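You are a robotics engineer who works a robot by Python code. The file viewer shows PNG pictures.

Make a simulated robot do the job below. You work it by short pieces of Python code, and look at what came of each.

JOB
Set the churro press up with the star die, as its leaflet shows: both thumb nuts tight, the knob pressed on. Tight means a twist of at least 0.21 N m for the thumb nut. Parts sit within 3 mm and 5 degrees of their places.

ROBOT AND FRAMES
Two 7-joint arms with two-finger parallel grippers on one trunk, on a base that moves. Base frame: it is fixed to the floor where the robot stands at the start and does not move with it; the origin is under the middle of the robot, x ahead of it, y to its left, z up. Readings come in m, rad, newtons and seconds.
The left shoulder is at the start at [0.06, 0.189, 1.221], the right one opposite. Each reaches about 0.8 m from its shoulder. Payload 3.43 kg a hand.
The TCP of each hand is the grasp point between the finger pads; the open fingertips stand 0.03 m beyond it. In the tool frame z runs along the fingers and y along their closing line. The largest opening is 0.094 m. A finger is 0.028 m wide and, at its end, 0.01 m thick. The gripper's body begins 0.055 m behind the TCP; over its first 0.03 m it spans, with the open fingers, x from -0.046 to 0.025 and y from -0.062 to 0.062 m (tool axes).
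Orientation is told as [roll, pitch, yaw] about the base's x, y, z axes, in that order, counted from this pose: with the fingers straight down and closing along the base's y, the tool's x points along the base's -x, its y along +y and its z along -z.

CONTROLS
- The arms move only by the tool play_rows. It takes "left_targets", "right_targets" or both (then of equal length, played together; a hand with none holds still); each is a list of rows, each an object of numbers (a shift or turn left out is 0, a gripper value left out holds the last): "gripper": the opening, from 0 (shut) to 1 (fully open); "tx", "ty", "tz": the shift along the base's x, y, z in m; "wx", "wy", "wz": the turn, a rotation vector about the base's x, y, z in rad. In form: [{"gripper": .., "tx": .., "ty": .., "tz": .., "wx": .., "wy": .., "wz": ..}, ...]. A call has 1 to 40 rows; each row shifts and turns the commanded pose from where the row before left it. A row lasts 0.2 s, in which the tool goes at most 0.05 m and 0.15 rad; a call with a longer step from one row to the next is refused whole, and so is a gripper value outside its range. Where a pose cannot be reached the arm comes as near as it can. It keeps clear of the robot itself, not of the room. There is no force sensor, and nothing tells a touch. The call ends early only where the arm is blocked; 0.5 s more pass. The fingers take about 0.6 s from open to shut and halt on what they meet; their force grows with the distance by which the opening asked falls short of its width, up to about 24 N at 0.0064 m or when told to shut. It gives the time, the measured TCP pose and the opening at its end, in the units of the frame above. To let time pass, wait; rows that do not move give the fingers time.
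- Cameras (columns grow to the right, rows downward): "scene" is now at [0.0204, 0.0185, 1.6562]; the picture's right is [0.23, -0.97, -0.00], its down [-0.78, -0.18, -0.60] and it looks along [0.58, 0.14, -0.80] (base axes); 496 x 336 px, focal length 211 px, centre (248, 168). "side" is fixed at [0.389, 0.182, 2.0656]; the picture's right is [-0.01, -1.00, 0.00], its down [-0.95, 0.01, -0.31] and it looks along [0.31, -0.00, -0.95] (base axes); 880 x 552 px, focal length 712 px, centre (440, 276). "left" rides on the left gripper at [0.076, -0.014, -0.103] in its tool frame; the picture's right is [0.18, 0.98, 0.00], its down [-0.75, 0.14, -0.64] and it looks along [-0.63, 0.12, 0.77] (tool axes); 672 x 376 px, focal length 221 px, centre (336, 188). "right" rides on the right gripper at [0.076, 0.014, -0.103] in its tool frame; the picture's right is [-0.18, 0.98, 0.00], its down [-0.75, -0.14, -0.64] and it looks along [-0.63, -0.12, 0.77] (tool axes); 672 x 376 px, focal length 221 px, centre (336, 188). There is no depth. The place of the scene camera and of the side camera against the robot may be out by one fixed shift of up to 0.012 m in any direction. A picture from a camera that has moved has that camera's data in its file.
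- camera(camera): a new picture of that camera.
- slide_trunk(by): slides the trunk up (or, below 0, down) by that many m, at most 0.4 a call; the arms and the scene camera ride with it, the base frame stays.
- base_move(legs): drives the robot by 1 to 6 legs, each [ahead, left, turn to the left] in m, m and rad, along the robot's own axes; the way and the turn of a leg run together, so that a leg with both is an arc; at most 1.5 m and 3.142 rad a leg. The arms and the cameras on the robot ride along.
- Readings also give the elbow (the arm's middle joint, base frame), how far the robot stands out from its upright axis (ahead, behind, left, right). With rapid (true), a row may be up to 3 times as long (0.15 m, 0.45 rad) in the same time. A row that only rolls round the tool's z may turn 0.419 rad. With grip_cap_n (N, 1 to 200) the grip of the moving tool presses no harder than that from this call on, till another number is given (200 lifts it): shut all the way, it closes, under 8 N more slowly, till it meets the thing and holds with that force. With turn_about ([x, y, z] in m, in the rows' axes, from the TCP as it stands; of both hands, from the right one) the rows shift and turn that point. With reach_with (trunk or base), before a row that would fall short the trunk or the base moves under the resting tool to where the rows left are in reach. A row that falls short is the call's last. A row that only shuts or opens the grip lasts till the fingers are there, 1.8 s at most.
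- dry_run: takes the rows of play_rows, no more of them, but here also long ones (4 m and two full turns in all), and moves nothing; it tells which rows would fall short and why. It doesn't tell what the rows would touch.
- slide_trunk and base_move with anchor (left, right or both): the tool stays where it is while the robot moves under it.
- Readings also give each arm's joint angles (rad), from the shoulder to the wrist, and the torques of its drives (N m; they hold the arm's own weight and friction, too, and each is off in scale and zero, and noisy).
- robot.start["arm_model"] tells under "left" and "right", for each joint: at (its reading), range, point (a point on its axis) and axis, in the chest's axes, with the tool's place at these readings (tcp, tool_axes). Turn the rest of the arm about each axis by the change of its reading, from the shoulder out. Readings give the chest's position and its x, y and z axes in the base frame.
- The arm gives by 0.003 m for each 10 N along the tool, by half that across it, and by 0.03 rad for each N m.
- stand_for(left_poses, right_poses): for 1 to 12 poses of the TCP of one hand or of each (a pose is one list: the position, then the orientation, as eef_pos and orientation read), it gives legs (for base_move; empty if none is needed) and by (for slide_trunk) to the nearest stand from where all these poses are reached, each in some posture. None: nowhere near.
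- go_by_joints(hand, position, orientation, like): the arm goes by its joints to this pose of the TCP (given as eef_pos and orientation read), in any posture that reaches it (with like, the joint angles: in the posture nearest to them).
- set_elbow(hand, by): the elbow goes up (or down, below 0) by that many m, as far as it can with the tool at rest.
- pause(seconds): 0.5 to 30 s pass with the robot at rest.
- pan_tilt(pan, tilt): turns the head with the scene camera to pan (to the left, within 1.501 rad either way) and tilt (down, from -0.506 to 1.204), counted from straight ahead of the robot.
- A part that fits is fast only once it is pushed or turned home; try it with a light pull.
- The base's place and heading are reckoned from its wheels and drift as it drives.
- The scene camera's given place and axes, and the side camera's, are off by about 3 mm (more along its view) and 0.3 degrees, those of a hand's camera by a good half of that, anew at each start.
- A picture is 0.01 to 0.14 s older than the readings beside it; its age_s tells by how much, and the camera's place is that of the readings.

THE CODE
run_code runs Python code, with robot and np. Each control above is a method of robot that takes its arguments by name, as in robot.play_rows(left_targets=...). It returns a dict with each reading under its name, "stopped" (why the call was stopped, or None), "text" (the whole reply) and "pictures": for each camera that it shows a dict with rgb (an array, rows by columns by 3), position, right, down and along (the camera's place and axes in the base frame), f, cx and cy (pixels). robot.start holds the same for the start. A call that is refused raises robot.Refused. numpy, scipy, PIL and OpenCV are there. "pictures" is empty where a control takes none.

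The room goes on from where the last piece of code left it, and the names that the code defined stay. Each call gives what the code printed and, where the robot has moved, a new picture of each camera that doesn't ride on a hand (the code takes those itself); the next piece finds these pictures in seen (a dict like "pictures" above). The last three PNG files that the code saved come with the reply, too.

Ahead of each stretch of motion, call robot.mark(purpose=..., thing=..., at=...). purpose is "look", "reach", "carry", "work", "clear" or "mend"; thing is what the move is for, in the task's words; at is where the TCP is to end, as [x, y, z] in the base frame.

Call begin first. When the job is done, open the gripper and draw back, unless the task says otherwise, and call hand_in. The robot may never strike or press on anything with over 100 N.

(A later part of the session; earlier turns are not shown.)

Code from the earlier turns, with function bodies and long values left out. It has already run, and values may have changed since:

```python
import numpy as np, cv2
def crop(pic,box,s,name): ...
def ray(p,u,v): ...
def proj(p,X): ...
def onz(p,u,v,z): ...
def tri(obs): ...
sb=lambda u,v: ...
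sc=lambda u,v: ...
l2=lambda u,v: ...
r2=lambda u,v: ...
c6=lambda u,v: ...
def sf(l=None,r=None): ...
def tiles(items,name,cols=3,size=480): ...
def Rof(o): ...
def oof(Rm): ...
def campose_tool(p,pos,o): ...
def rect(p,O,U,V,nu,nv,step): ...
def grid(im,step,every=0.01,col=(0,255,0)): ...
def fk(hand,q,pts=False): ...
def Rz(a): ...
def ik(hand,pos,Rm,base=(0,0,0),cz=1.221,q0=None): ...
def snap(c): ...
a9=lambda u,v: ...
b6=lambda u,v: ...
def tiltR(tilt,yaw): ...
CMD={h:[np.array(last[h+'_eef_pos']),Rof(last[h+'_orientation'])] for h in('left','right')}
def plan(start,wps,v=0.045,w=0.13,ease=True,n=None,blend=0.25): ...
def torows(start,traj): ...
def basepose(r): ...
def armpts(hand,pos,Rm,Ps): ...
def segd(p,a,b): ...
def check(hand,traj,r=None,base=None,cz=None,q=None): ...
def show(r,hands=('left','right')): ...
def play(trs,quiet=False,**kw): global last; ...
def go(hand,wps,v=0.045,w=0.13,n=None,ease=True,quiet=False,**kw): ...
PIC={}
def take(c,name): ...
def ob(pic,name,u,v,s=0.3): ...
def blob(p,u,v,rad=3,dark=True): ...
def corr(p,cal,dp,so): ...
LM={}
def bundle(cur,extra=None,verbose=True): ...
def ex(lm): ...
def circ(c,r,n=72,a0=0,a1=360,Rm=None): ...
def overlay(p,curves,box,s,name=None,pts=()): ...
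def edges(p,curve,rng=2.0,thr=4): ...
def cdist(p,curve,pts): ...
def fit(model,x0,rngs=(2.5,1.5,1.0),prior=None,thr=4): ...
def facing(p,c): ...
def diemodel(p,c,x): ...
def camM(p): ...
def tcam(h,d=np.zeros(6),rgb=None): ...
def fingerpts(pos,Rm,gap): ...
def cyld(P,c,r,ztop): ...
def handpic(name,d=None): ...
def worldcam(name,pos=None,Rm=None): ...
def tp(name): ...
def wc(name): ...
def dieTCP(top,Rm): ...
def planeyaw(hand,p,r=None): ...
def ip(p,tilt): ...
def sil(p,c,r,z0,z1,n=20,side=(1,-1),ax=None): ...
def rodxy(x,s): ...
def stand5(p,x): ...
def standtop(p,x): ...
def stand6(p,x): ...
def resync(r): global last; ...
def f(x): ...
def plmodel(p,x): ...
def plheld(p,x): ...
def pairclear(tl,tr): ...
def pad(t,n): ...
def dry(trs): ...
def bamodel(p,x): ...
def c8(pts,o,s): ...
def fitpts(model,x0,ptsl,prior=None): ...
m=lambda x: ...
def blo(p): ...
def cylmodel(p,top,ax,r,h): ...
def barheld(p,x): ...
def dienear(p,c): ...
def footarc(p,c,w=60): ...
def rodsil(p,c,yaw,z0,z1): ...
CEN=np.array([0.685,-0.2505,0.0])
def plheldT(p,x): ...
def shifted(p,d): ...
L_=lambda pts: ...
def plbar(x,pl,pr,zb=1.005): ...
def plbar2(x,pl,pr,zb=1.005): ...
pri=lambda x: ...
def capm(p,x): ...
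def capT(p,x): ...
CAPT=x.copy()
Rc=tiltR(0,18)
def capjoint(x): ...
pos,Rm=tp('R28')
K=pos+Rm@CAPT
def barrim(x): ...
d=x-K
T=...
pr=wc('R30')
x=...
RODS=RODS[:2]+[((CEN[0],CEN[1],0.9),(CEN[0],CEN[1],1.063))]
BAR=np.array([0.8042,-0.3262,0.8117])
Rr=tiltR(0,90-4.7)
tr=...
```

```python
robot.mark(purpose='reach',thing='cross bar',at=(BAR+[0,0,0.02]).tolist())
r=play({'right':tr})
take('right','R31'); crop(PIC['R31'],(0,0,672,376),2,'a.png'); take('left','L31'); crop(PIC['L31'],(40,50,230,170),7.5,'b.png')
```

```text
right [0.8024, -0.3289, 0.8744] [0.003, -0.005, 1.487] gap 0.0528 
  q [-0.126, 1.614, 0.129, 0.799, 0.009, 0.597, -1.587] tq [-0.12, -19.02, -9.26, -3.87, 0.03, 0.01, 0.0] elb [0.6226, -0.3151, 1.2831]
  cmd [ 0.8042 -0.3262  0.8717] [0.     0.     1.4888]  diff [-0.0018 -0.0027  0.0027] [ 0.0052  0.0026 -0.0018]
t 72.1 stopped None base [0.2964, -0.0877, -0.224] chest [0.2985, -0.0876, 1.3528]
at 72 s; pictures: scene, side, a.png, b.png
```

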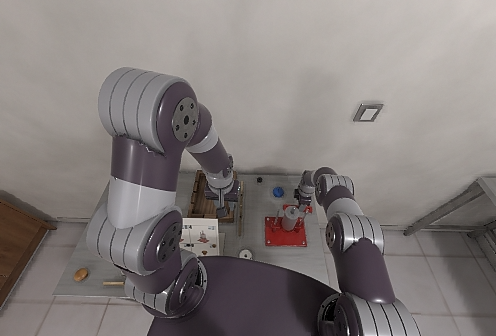

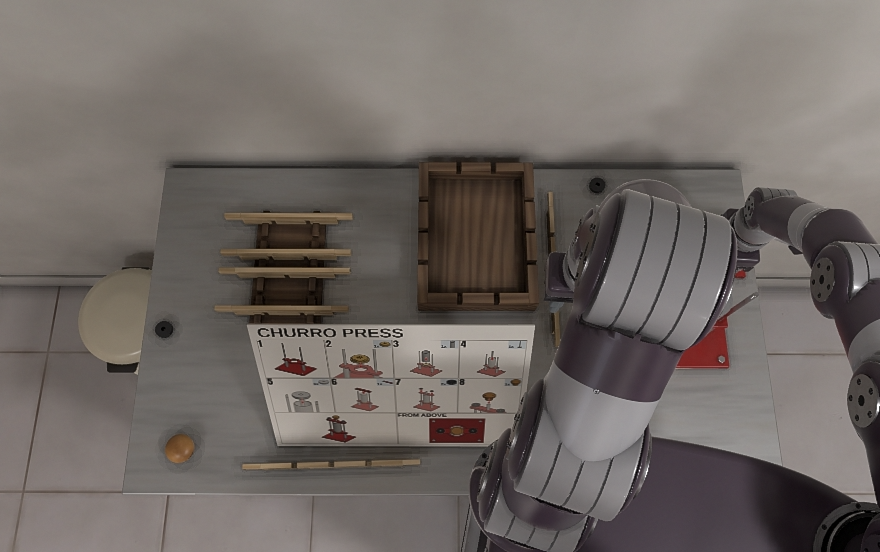

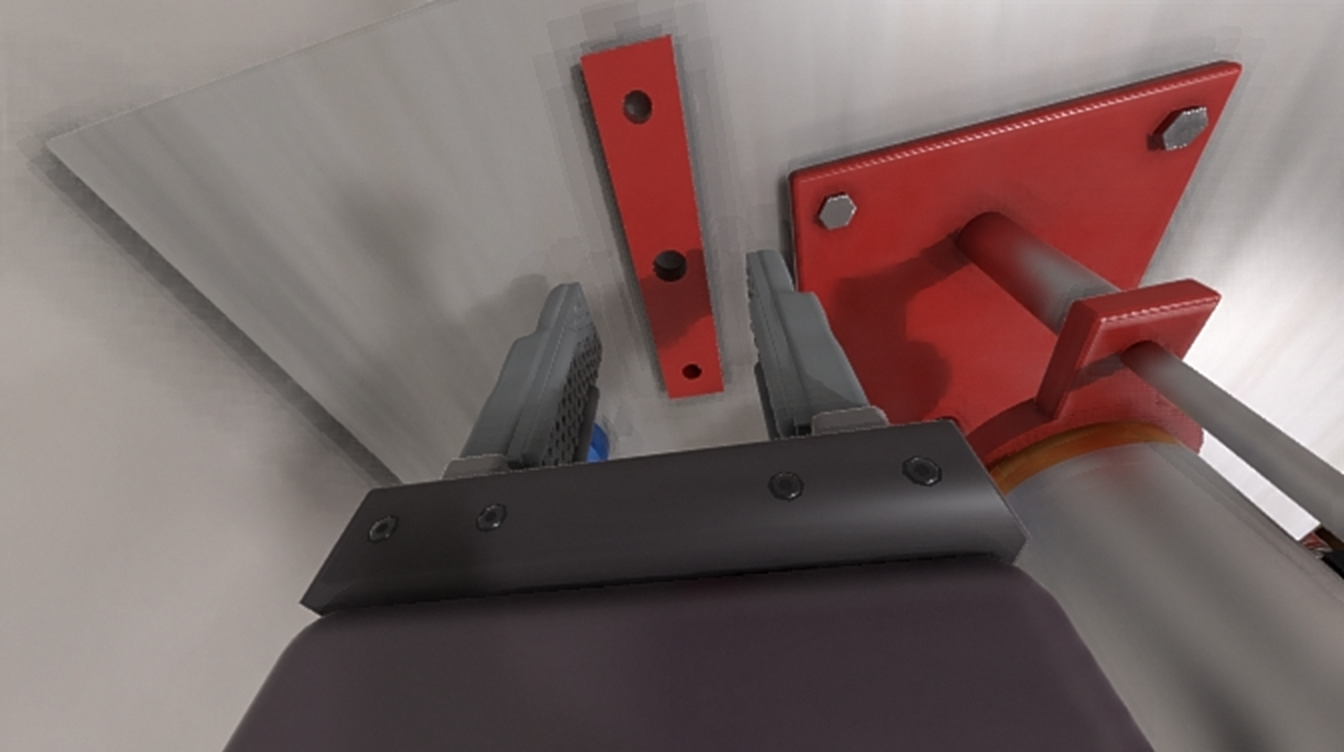

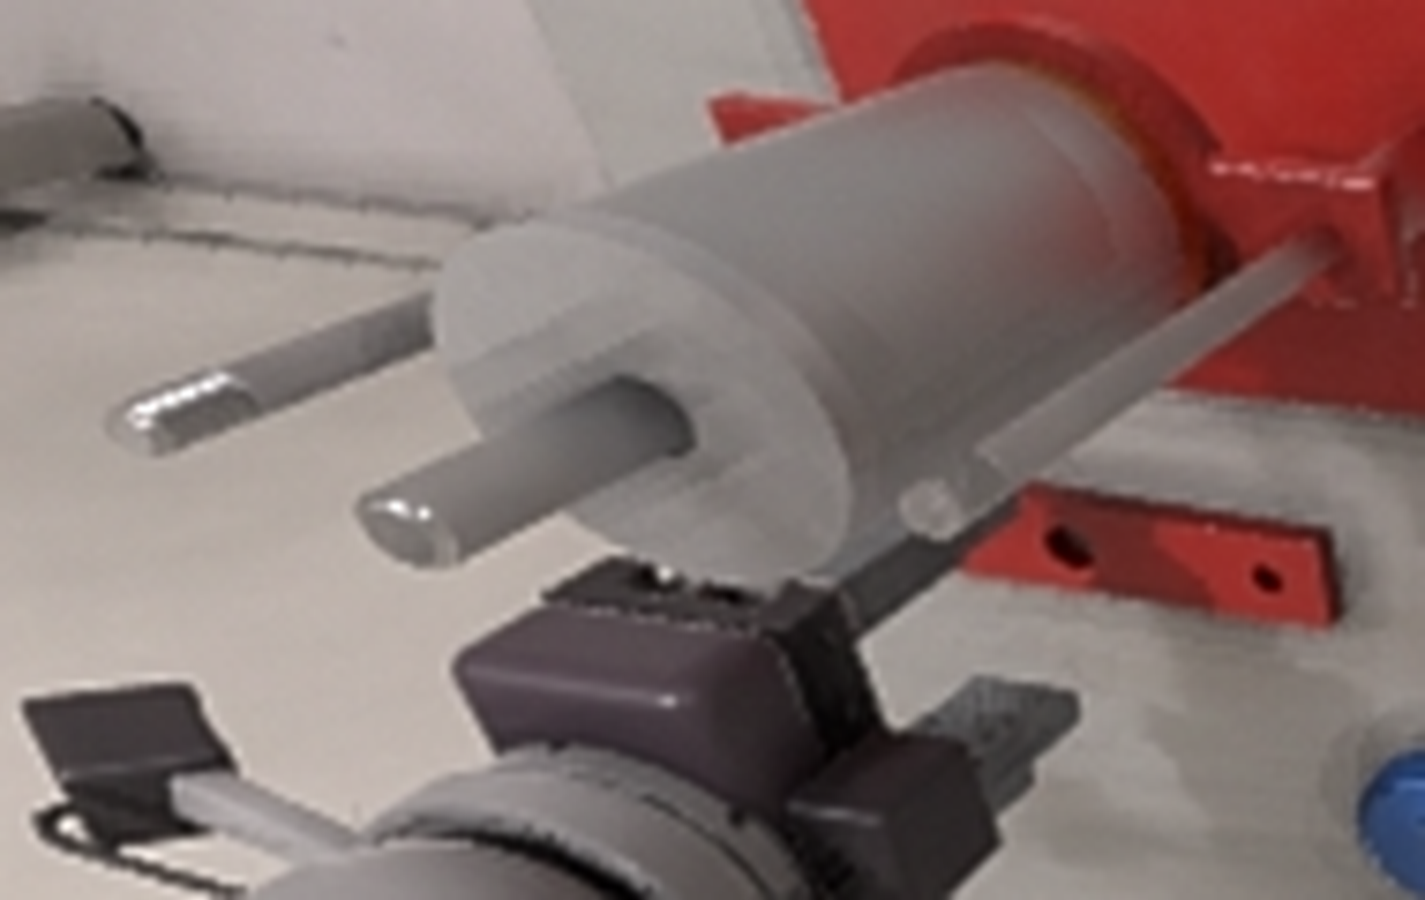

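```python
p=wc('R31')
def barm(p,x,g,Rw=np.eye(3),edges_=True):
    """x: centre of top face, heading of the long axis; g: half span, r side, r mid, half width"""
    c=np.array(x[:3]); u=Rw@np.array([np.cos(x[3]),np.sin(x[3]),0]); v=Rw@np.array([-np.sin(x[3]),np.cos(x[3]),0])
    o=[(p,circ(c-u*g[0],g[1],24,Rm=Rw)),(p,circ(c,g[2],24,Rm=Rw)),(p,circ(c+u*g[0],g[1],20,Rm=Rw))]
    for s in(1,-1): o.append((p,np.array([c+s*v*g[3]+u*t for t in np.linspace(-0.068,-0.02 if not edges_ else 0.068,30)])))
    return o
A=onz(p,318.7,53.3,0.8117);B=onz(p,334.7,133,0.8117);Cc=onz(p,345.8,185.8,0.8117); print(A,B,Cc)
x0=np.r_[B,np.arctan2(*(Cc-A)[1::-1]),0.056,0.0045,0.0066,0.014]
x,E=fit(lambda x:barm(p,x,x[4:]),x0,rngs=(2,1.5,1),prior=lambda x:(x[4]-0.056)/0.0001)
overlay(p,[c for _,c in barm(p,x,x[4:])],(270,10,390,210),5.5,'a.png',np.vstack(E)); BG=x[4:].copy()
pos,Rm=tp('R31'); print(x[:3]-pos,np.degrees(x[3]-oof(Rm)[2])); XBAR=x.copy()
```

```text
[ 0.7983 -0.3823  0.8117] [ 0.8032 -0.326   0.8117] [ 0.8076 -0.2699  0.8117]
fit [ 0.8029 -0.3263  0.8128  1.4896  0.056   0.0046  0.0067  0.014 ] sd mm [0.   0.09 0.19 0.65 0.07 0.04 0.06 0.04] rms px [(24, 0.17), (24, 0.13), (20, 0.22), (30, 0.1), (30, 0.09)]
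[ 0.0005  0.0026 -0.0616] 0.15070517013718737
at 72 s; pictures: a.png
```

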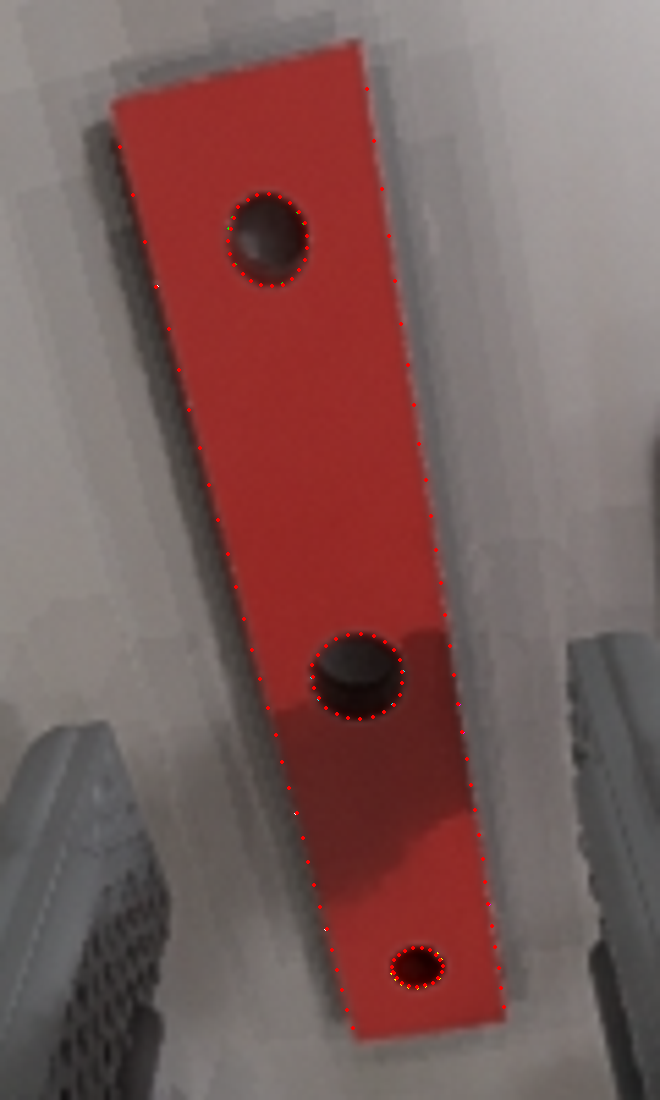

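```python
T=CMD['right'][0]+[0.0005,0.0022,-0.0392]
tr=plan(CMD['right'],[(T,Rr,0.45)],n=3)+[(T,Rr,0.0)]
r=play({'right':tr})
take('right','R32'); hp=handpic('R32')
x,E=fit(lambda x:barm(hp,x,BG)[:2]+barm(hp,x,BG,edges_=False)[2:],[0,0,0.0224,np.pi],rngs=(3,2,1))
overlay(hp,[c for _,c in barm(hp,x,BG)],(260,10,400,230),5,'a.png',np.vstack(E)); BT=x.copy()
```

```text
right [0.8037, -0.3252, 0.835] [-0.004, -0.007, 1.488] gap 0.0276 
  q [-0.136, 1.827, 0.044, 0.604, 0.007, 0.66, -1.576] tq [0.0, -18.08, -8.9, -3.72, 0.08, 0.04, -0.03] elb [0.6064, -0.3091, 1.2342]
  cmd [ 0.8047 -0.324   0.8325] [0.     0.     1.4888]  diff [-0.001  -0.0012  0.0025] [ 0.0066 -0.0046 -0.0008]
t 73.6 stopped None base [0.2964, -0.0877, -0.224] chest [0.298, -0.0875, 1.3528]
fit [ 0.0023 -0.0004  0.0225  3.1391] sd mm [0.06 0.02 0.13 0.  ] rms px [(24, 0.28), (21, 0.24), (20, 0.38), (30, 0.19), (30, 0.12)]
at 74 s; pictures: scene, side, a.png
```

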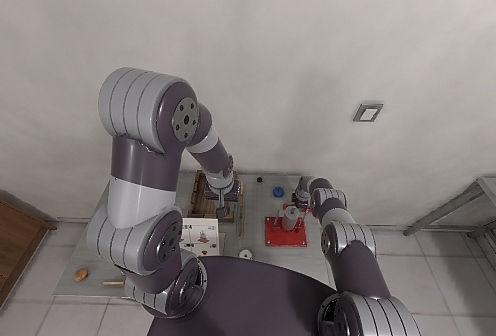

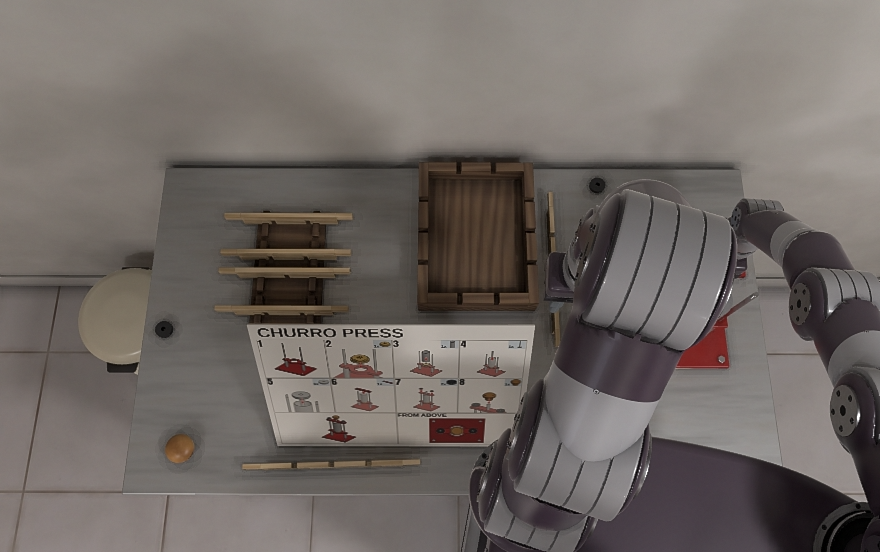

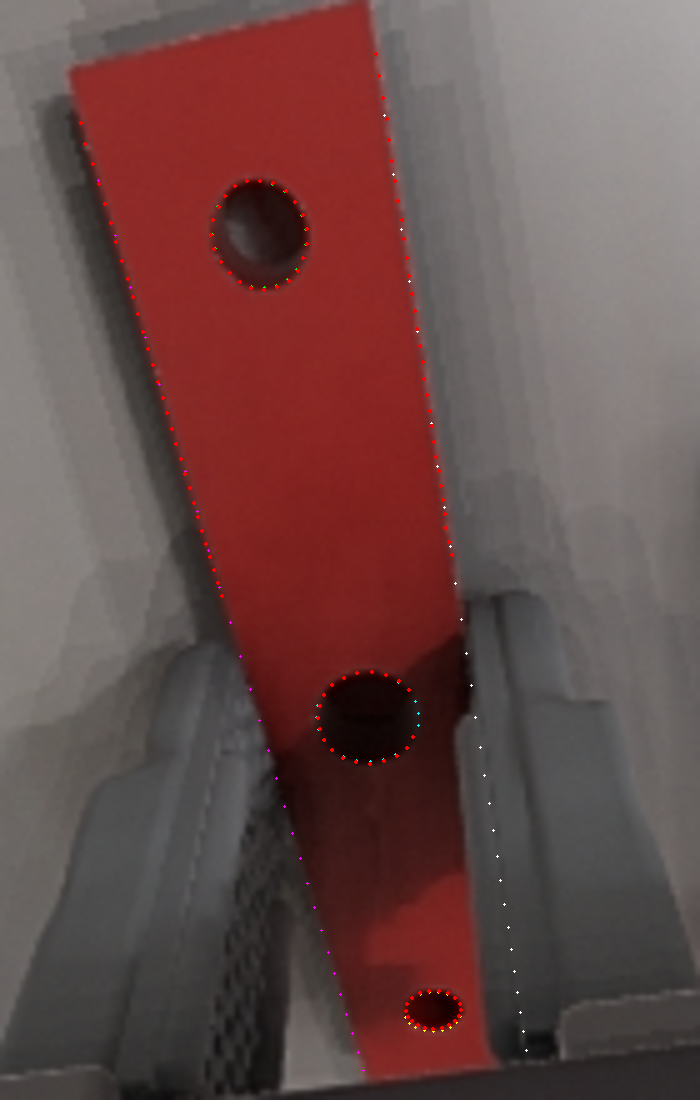

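```python
Rr2=tiltR(0,90-1.0+0.14)
T=np.array([0.6848,-0.2508,1.061+0.010+0.011])-Rr2@BT[:3]
tr=plan(CMD['right'],[((0.803,-0.322,0.95),Rr),((0.785,-0.305,1.135),Rr2),((T[0],T[1],1.125),Rr2),(T,Rr2)])
print(np.round([t[0] for t in tr],3)); pc_=pairclear([(CMD['left'][0],CMD['left'][1],None)],tr); print(pc_)
if dry({'right':tr}) and min(pc_)>0.03:
    robot.mark(purpose='carry',thing='cross bar',at=[T[0],T[1],1.046])
    r=play({'right':tr})
    take('right','R33'); crop(PIC['R33'],(220,0,450,230),5,'a.png'); take('left','L33'); crop(PIC['L33'],(0,50,220,180),6.5,'b.png')
```

```text
[[ 0.804 -0.324  0.857]
 [ 0.804 -0.323  0.903]
 [ 0.802 -0.321  0.948]
 [ 0.799 -0.318  0.993]
 [ 0.794 -0.314  1.038]
 [ 0.79  -0.31   1.083]
 [ 0.777 -0.301  1.116]
 [ 0.75  -0.286  1.13 ]
 [ 0.712 -0.264  1.128]
 [ 0.685 -0.249  1.12 ]
 [ 0.684 -0.248  1.105]]
[0.188, 0.187, 0.194, 0.202, 0.203, 0.204, 0.192, 0.173, 0.152, 0.137, 0.137]
every row is in reach
right [0.6838, -0.2456, 1.1088] [0.003, -0.002, 1.553] gap 0.0276 
  q [-0.323, 0.552, 0.417, 1.77, 0.003, 0.405, -1.452] tq [-0.15, -14.37, -8.72, -3.62, -0.04, -0.01, -0.04] elb [0.5443, -0.2588, 1.5503]
  cmd [ 0.6845 -0.2485  1.1045] [0.     0.     1.5558]  diff [-0.0007  0.0029  0.0043] [ 0.002   0.003  -0.0028]
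t 76.4 stopped None base [0.2965, -0.0877, -0.224] chest [0.2961, -0.0873, 1.3536]
at 76 s; pictures: scene, side, a.png, b.png
```

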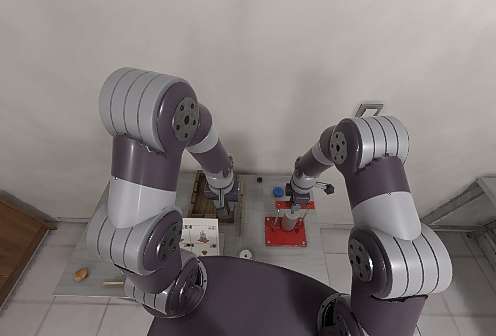

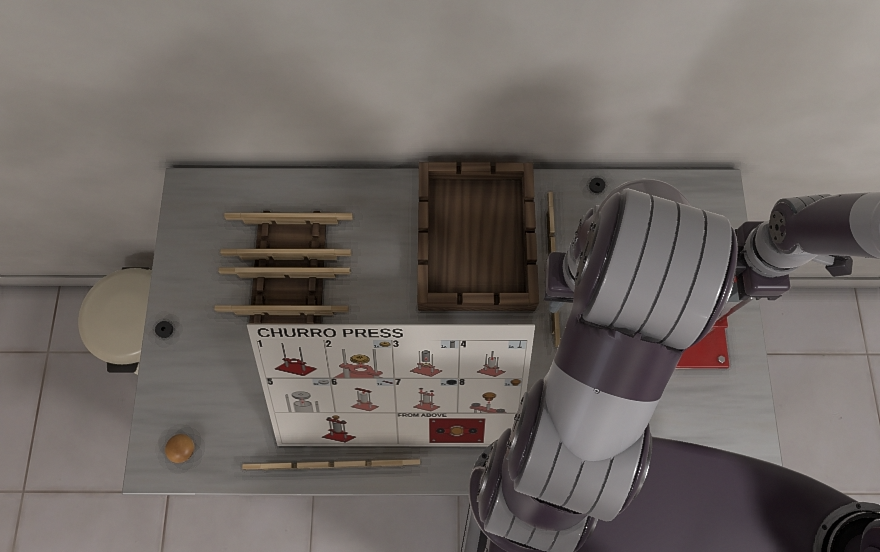

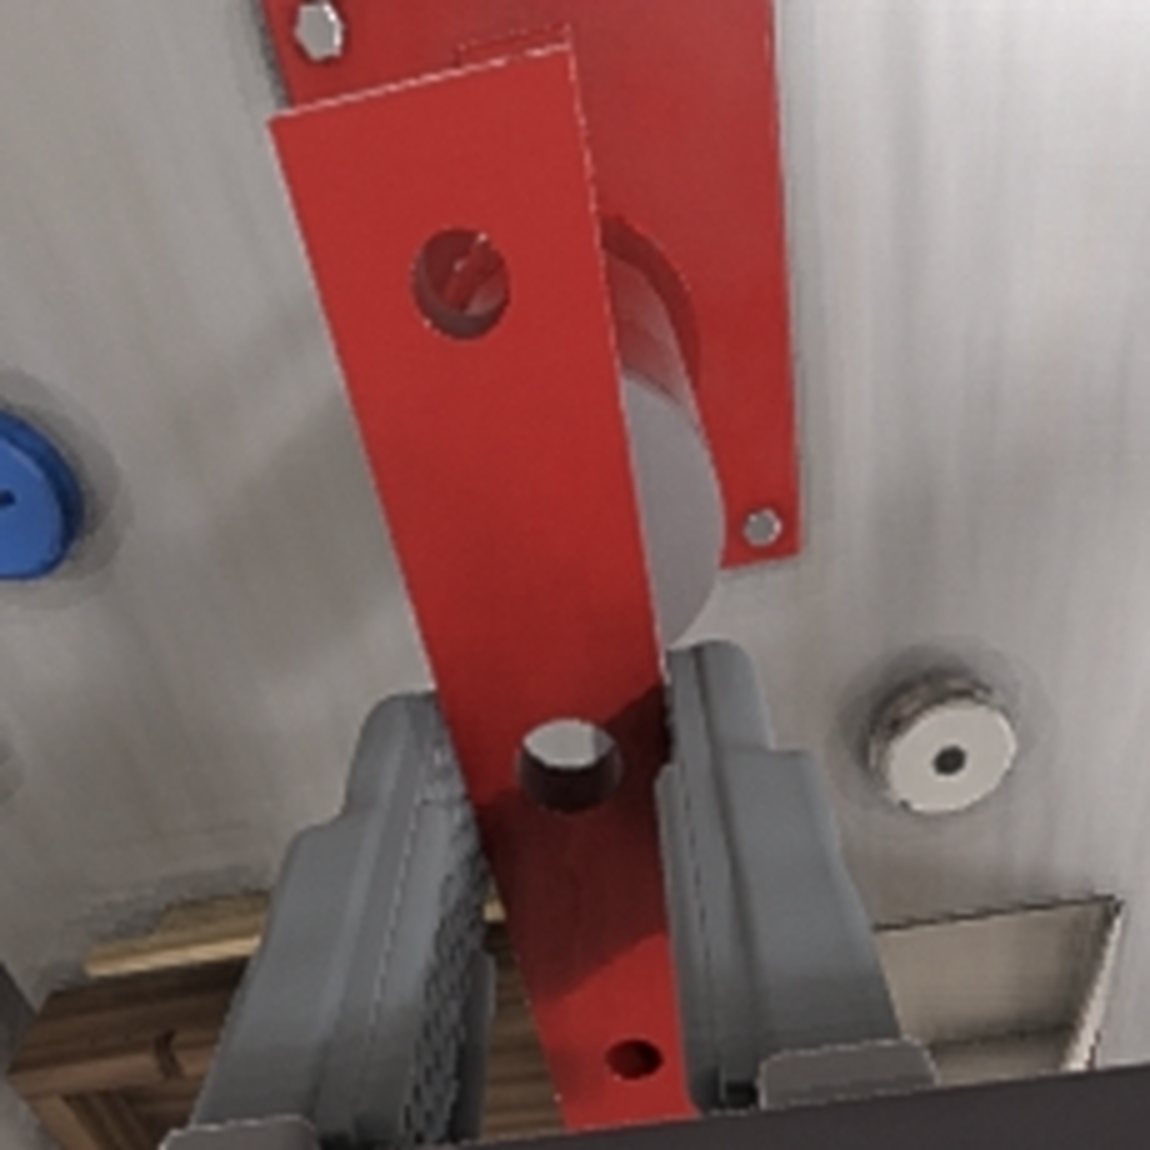

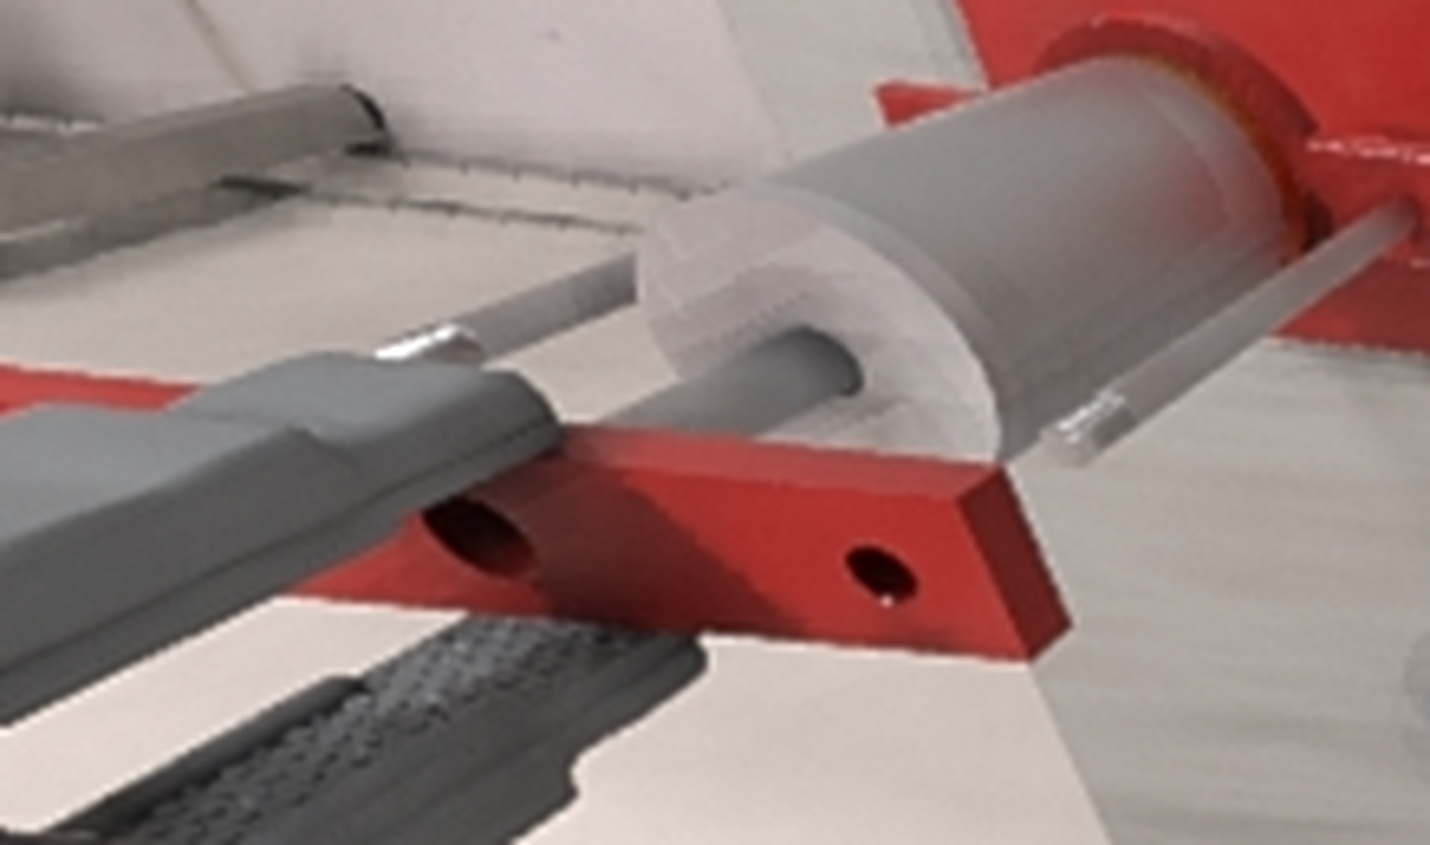

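```python
hp=handpic('R33')
BT,E=fit(lambda x:barm(hp,x,BG)[:2]+barm(hp,x,BG,edges_=False)[2:],BT,rngs=(1.5,1))
def barworld(nm):
    pos,Rm=tp(nm); K=pos+Rm@BT[:3]; u=Rm@np.array([np.cos(BT[3]),np.sin(BT[3]),0]); v=Rm@np.array([-np.sin(BT[3]),np.cos(BT[3]),0]); n=-Rm[:,2]
    if v[0]<0: v=-v
    return K,u,v,n
def line(a,b,n=20): return np.linspace(a,b,n)
def S2W(x,q): return np.array([x[0],x[1],x[2]-1.013])+np.array(q)@Rz(x[3]).T
def barjoint(x,nr,nl,arc=(-95,-150)):
    pr=wc(nr); l=shifted(wc(nl),x[4:7]); K,u,v,n=barworld(nr); B=np.array(x[:3]); Rw=np.array([u,np.cross(n,u),n]).T
    o=[(pr,circ(B,0.029,30,135,235))]+sil(pr,B,0.029,B[2]-0.07,B[2]-0.015,side=(-1,))
    a=facing(l,B)
    o+=[(l,circ(B,0.029,30,a-75,a+20)),(l,circ(B,0.029,15,a+85,a+130))]+sil(l,B,0.029,B[2]-0.08,B[2]-0.015,side=(1,))
    for s,z0,z1 in((1,-0.085,0.005),(-1,-0.012,0.008)): o+=sil(l,S2W(x,[0,s*0.056,0]),0.004,B[2]+z0,B[2]+z1)
    o+=[(l,circ(K+u*0.056,BG[1],24,Rm=Rw)),(l,line(K+v*0.014+u*0.02,K+v*0.014+u*0.07)),(l,line(K-v*0.014+u*0.03-n*x[7],K-v*0.014+u*0.068-n*x[7]))]
    return o
K,u,v,n=barworld('R33'); print(K,u,v)
x0=np.r_[0.6848,-0.2500,1.0145,-0.018,0.0005,0.0023,0.0018,0.011]
M=barjoint(x0,'R33','L33')
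overlay(M[0][0],[c for _,c in M[:2]],(300,20,400,140),8,'a.png'); overlay(M[2][0],[c for _,c in M[2:]],(0,50,220,180),6.5,'b.png')
```

```text
fit [ 0.0023 -0.0002  0.023   3.1377] sd mm [0.05 0.04 0.   0.97] rms px [(24, 0.4), (24, 0.38), (20, 0.27), (30, 0.08), (25, 0.44)]
[ 0.6839 -0.2478  1.0858] [0.0139 0.9999 0.002 ] [ 0.9999 -0.0139 -0.003 ]
at 76 s; pictures: a.png, b.png
```

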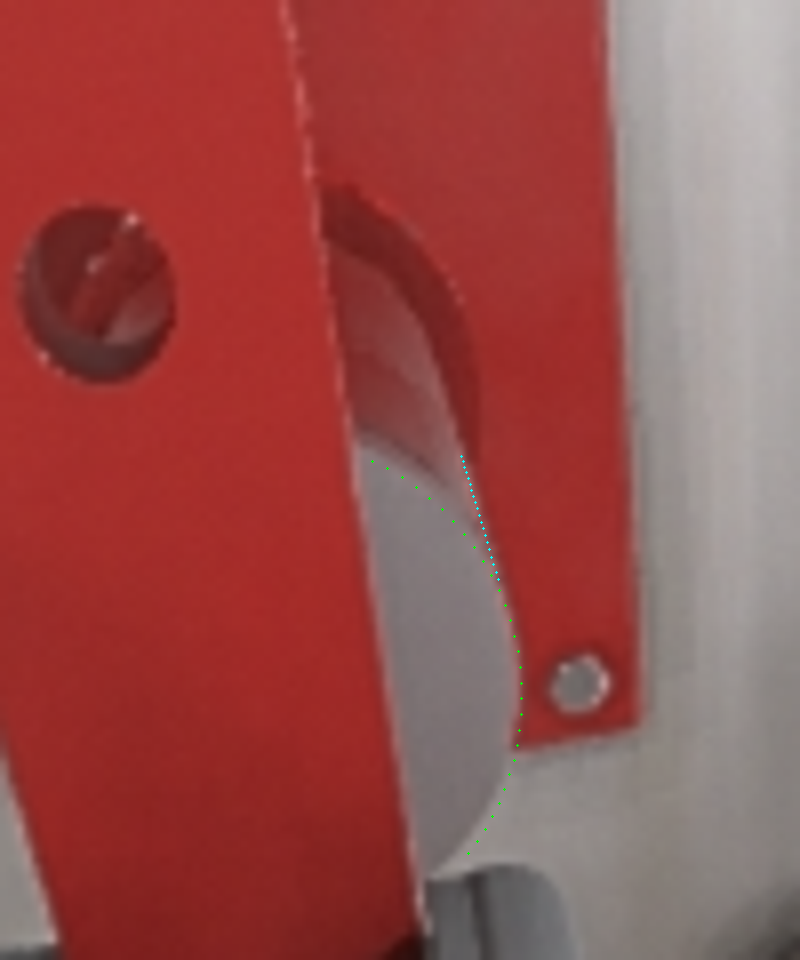

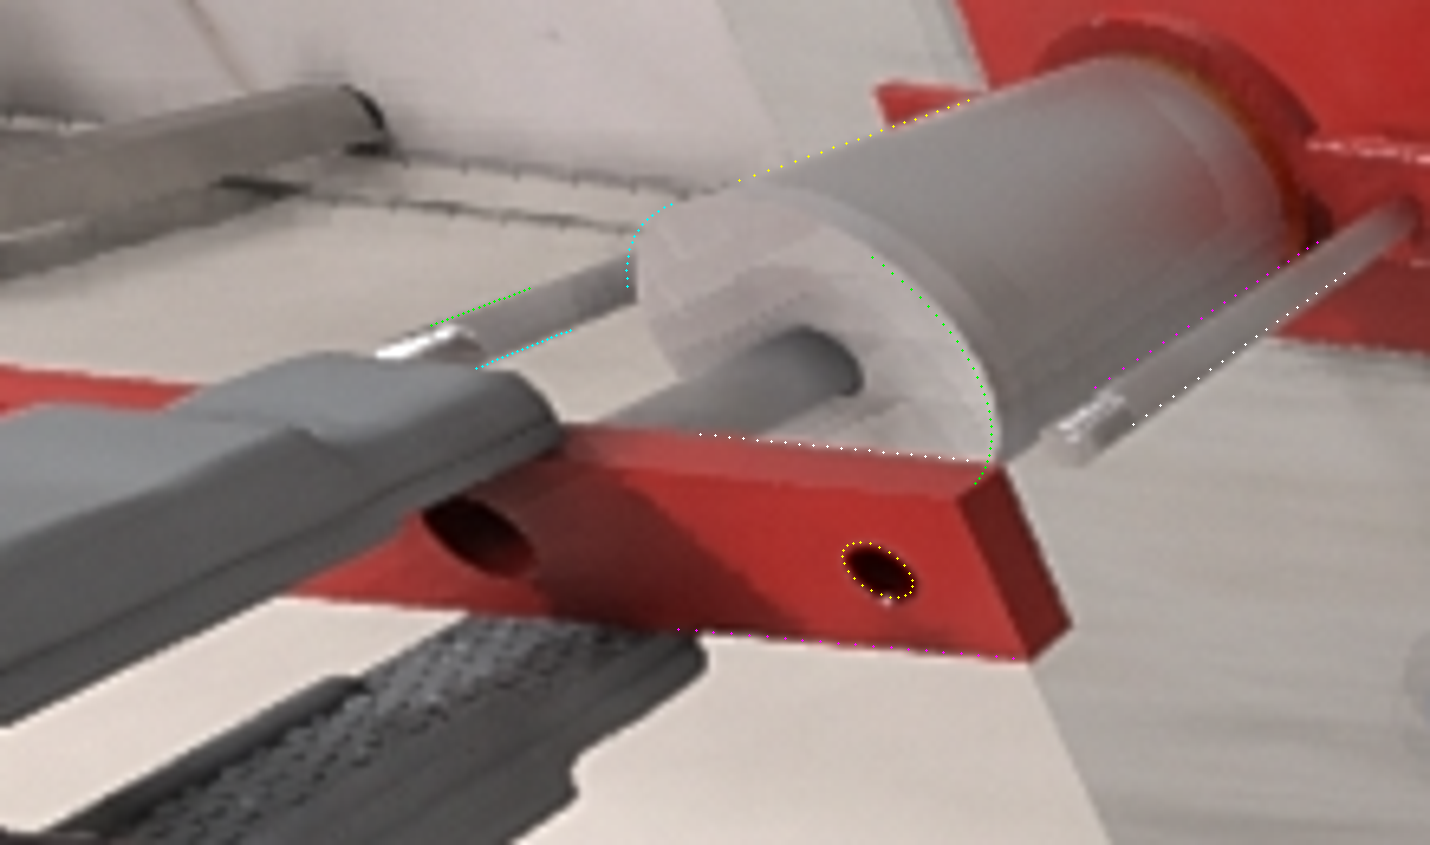

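```python
pri=lambda x:np.r_[(x[4:7]-x0[4:7])/0.002,(x[3]+0.018)/0.01,(x[7]-0.011)/0.001]
x,E=fit(lambda x:barjoint(x,'R33','L33'),x0,rngs=(2,1.5,1),prior=pri)
M=barjoint(x,'R33','L33')
overlay(M[0][0],[c for _,c in M[:2]],(300,20,400,140),8,'a.png',np.vstack(E[:2])); overlay(M[2][0],[c for _,c in M[2:]],(0,50,220,180),6.5,'b.png',np.vstack(E[2:]))
print('stand-bar',x[:3]-K,'dyaw',x[3]-(np.arctan2(u[1],u[0])-np.pi/2)); XJ=x.copy()
pr=wc('R33'); b1=onz(pr,220+319/5,30/5,x[2]-0.2005); b2=onz(pr,300+580/8,20+684/8,x[2]-0.2005); print(b1,b2,(b1+b2)/2-K,np.arctan2(*(b2-b1)[1::-1])-np.arctan2(0.16,-0.11),np.linalg.norm(b2-b1),np.hypot(0.16,0.11))
print(np.linalg.norm(LM['boltBL']-LM['boltFR']),np.linalg.norm(LM['boltBL']-LM['boltFL']),np.linalg.norm(LM['boltFL']-LM['boltFR']))
```

```text
fit [ 0.6847 -0.2508  1.0123 -0.0264 -0.0001  0.0017  0.0018  0.0117] sd mm [0.05 0.09 0.14 0.88 0.05 0.11 0.11 0.19] rms px [(26, 0.19), (20, 0.17), (30, 0.1), (13, 0.44), (19, 0.35), (20, 0.1), (19, 0.3), (19, 0.37), (20, 0.15), (24, 0.28), (20, 0.17), (20, 0.16)]
stand-bar [ 0.0008 -0.003  -0.0736] dyaw -0.012539023808165208
[ 0.7391 -0.3324  0.8118] [ 0.631  -0.1696  0.8118] [ 0.0011 -0.0032 -0.2741] -0.016417947772252806 0.19541852281371977 0.194164878389476
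0.19421120080239804 0.10962398477206993 0.16019759457492241
at 76 s; pictures: a.png, b.png
```

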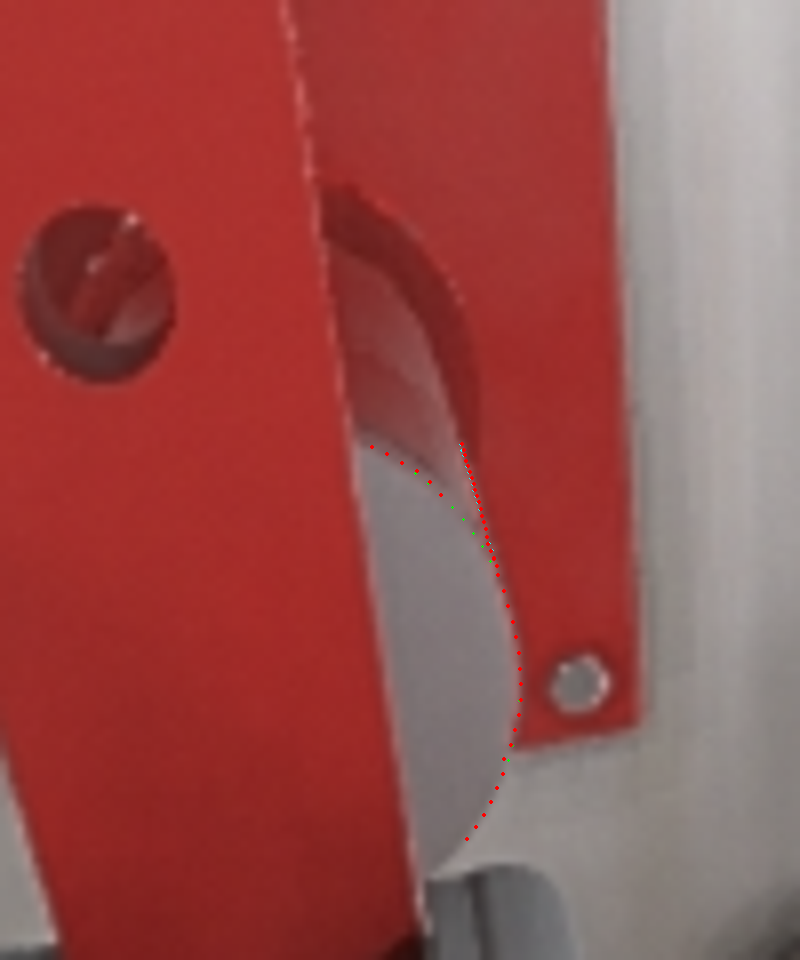

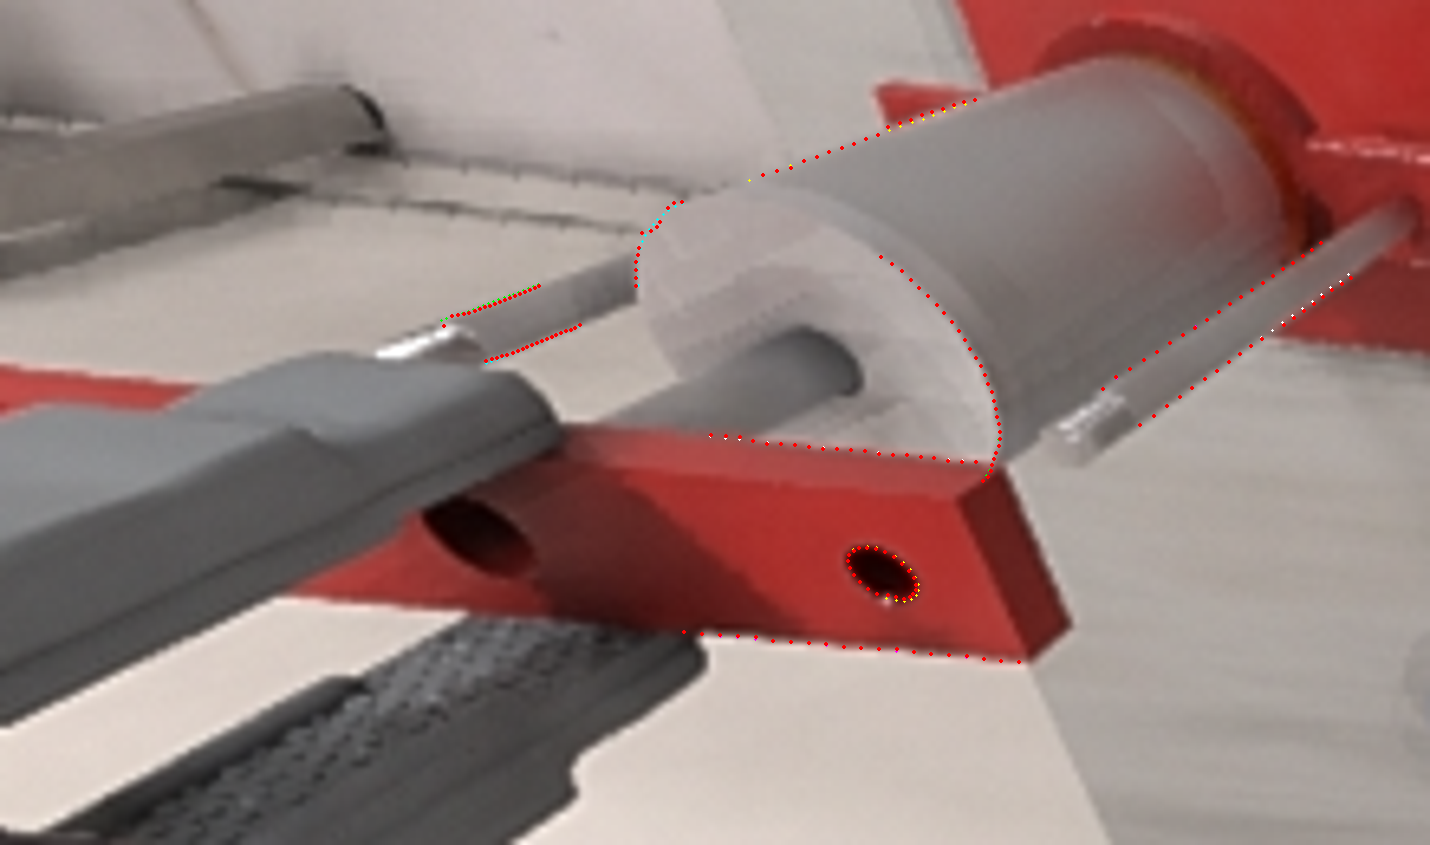

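```python
Rr3=Rz(-0.005)@Rr2
T=CMD['right'][0]+[0.0009,-0.003,0]
r=play({'right':[(T-[0,0,dz],Rr3,None) for dz in(0.003,0.008,0.012,0.017,0.024,0.032)]})
take('right','R34'); take('left','L34')
K,u,v,n=barworld('R34')
def barjoint2(x,nr,nl):
    pr=wc(nr); l=shifted(wc(nl),x[4:7]); K,u,v,n=barworld(nr); B=np.array(x[:3]); Rw=np.array([u,np.cross(n,u),n]).T
    o=[(pr,circ(B,0.029,30,180,235))]+sil(pr,B,0.029,B[2]-0.07,B[2]-0.015,side=(-1,))
    a=facing(l,B)
    o+=[(l,circ(B,0.029,30,a-5,a+35)),(l,circ(B,0.029,15,a+85,a+115))]+sil(l,B,0.029,B[2]-0.08,B[2]-0.015,side=(1,))
    for s,z0,z1 in((1,-0.085,-0.005),): o+=sil(l,S2W(x,[0,s*0.056,0]),0.004,B[2]+z0,B[2]+z1)
    o+=[(l,circ(K+u*0.056,BG[1],24,Rm=Rw)),(l,line(K+v*0.014+u*0.04,K+v*0.014+u*0.07)),(l,line(K-v*0.014+u*0.03-n*x[7],K-v*0.014+u*0.068-n*x[7]))]
    return o
x0=XJ.copy(); x0[:3]=K+[0,0,-0.0416]; x0[4:7]+=x0[:3]-XJ[:3]+wc('L33')['position']-wc('L34')['position']
x,E=fit(lambda x:barjoint2(x,'R34','L34'),x0,rngs=(2,1.5,1),prior=lambda x:np.r_[(x[4:7]-x0[4:7])/0.002,(x[3]+0.022)/0.003,(x[7]-0.0117)/0.0002])
M=barjoint2(x,'R34','L34')
overlay(M[0][0],[c for _,c in M[:2]],(260,10,410,190),6,'a.png',np.vstack(E[:2])); overlay(M[2][0],[c for _,c in M[2:]],(0,50,220,180),6.5,'b.png',np.vstack(E[2:]))
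print('stand-bar',x[:3]-K,'bar yaw',(np.arctan2(u[1],u[0])-np.pi/2)); XJ2=x.copy()
```

```text
right [0.6866, -0.2487, 1.0747] [0.0, 0.0, 1.554] gap 0.0276 
  q [-0.312, 0.637, 0.45, 1.723, 0.005, 0.328, -1.466] tq [0.53, -14.96, -8.71, -3.12, 0.1, -0.18, -0.08] elb [0.5621, -0.2597, 1.5243]
  cmd [ 0.6854 -0.2515  1.0725] [0.     0.     1.5508]  diff [0.0012 0.0028 0.0022] [0.     0.     0.0032]
t 78.1 stopped None base [0.2964, -0.0877, -0.224] chest [0.2966, -0.0871, 1.3536]
fit [ 0.6858 -0.2517  1.0118 -0.0444  0.0004  0.0027  0.003   0.0118] sd mm [0.06 0.1  0.17 2.41 0.19 0.4  0.41 0.18] rms px [(23, 0.28), (20, 0.1), (27, 0.24), (15, 0.18), (20, 0.34), (20, 0.15), (19, 0.33), (24, 0.26), (20, 0.11), (20, 0.14)]
stand-bar [-0.001  -0.0007 -0.0399] bar yaw -0.012904298731148067
at 78 s; pictures: scene, side, a.png, b.png
```

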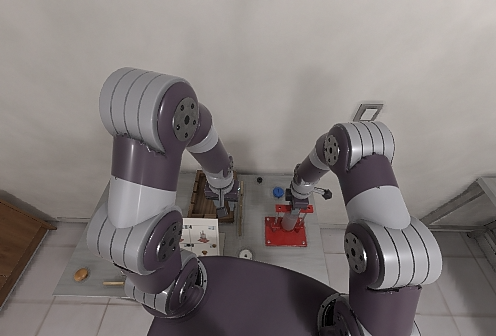

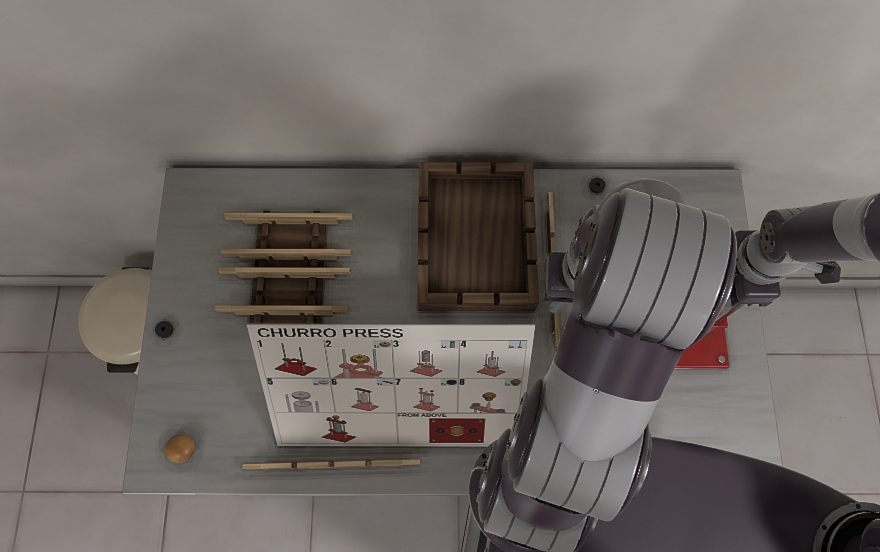

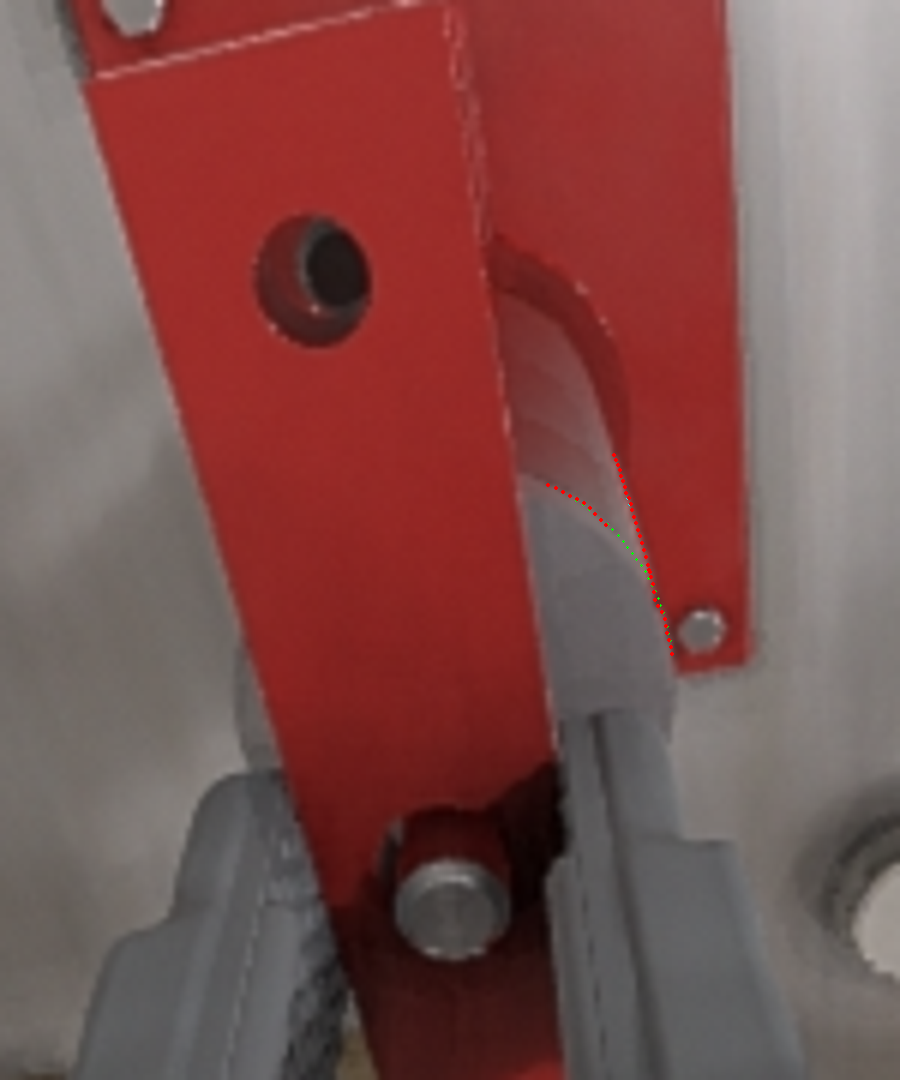

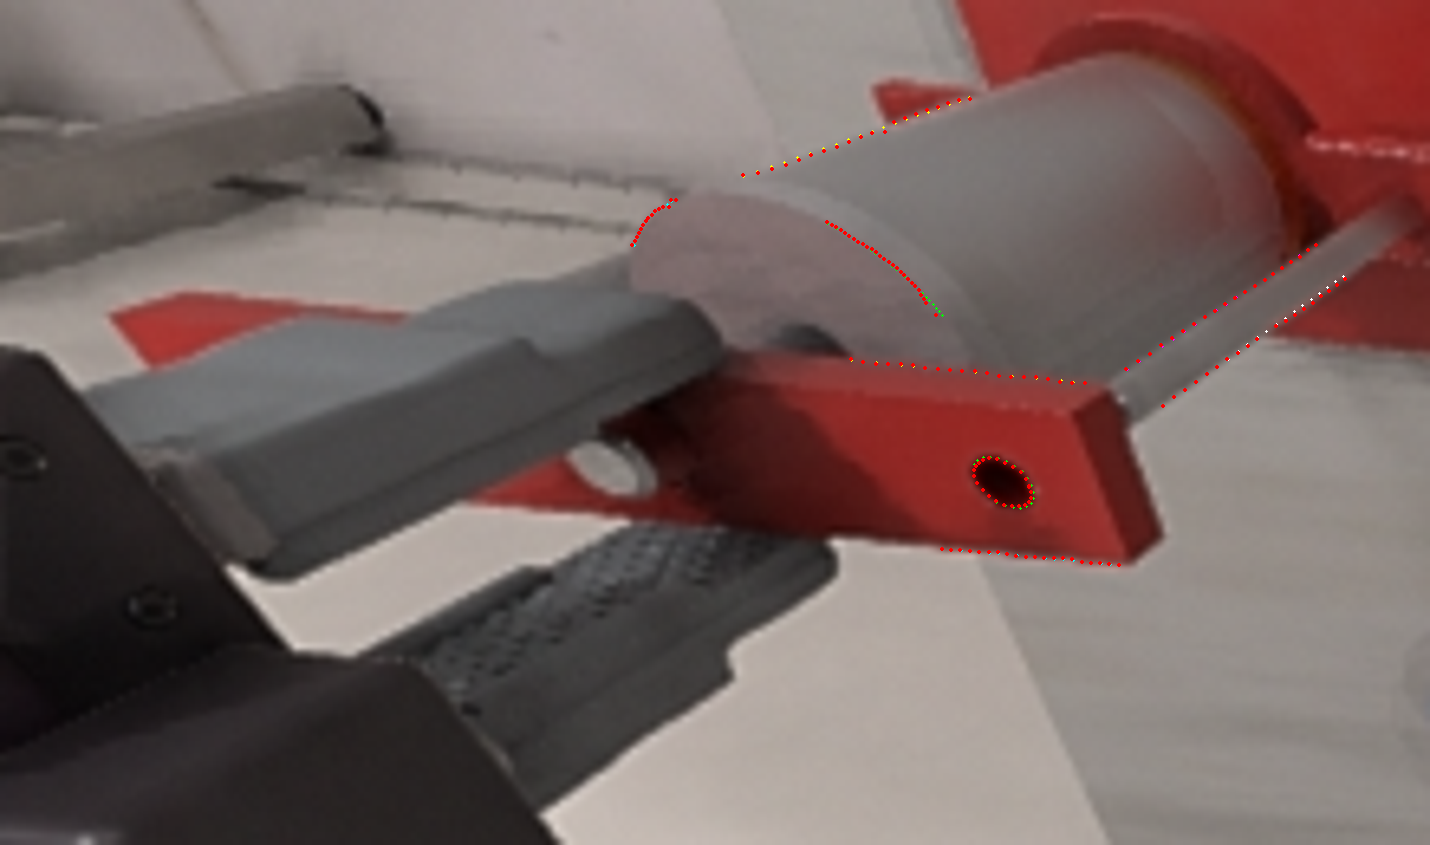

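```python
tiles([(PIC['R34'],(312,57),16),(PIC['R27'],(265,118),16)],'a.png',2,720)
pr=wc('R34')
for zt in(0.022,0.024):
    t=onz(pr,317.2,54.7,XJ2[2]+zt); print(t-(K-u*0.056))
p27=wc('R27'); o,d=ray(p27,264.7,118.2); c=np.array([0.6853-0.001,-0.2508-0.056]); s=((c-o[:2])@d[:2])/(d[:2]@d[:2]); print('rod top',o+s*d)
```

```text
[-0.0009  0.002  -0.0179]
[-0.0011  0.0017 -0.0159]
rod top [ 0.6847 -0.3061  1.0359]
at 78 s; pictures: a.png
```

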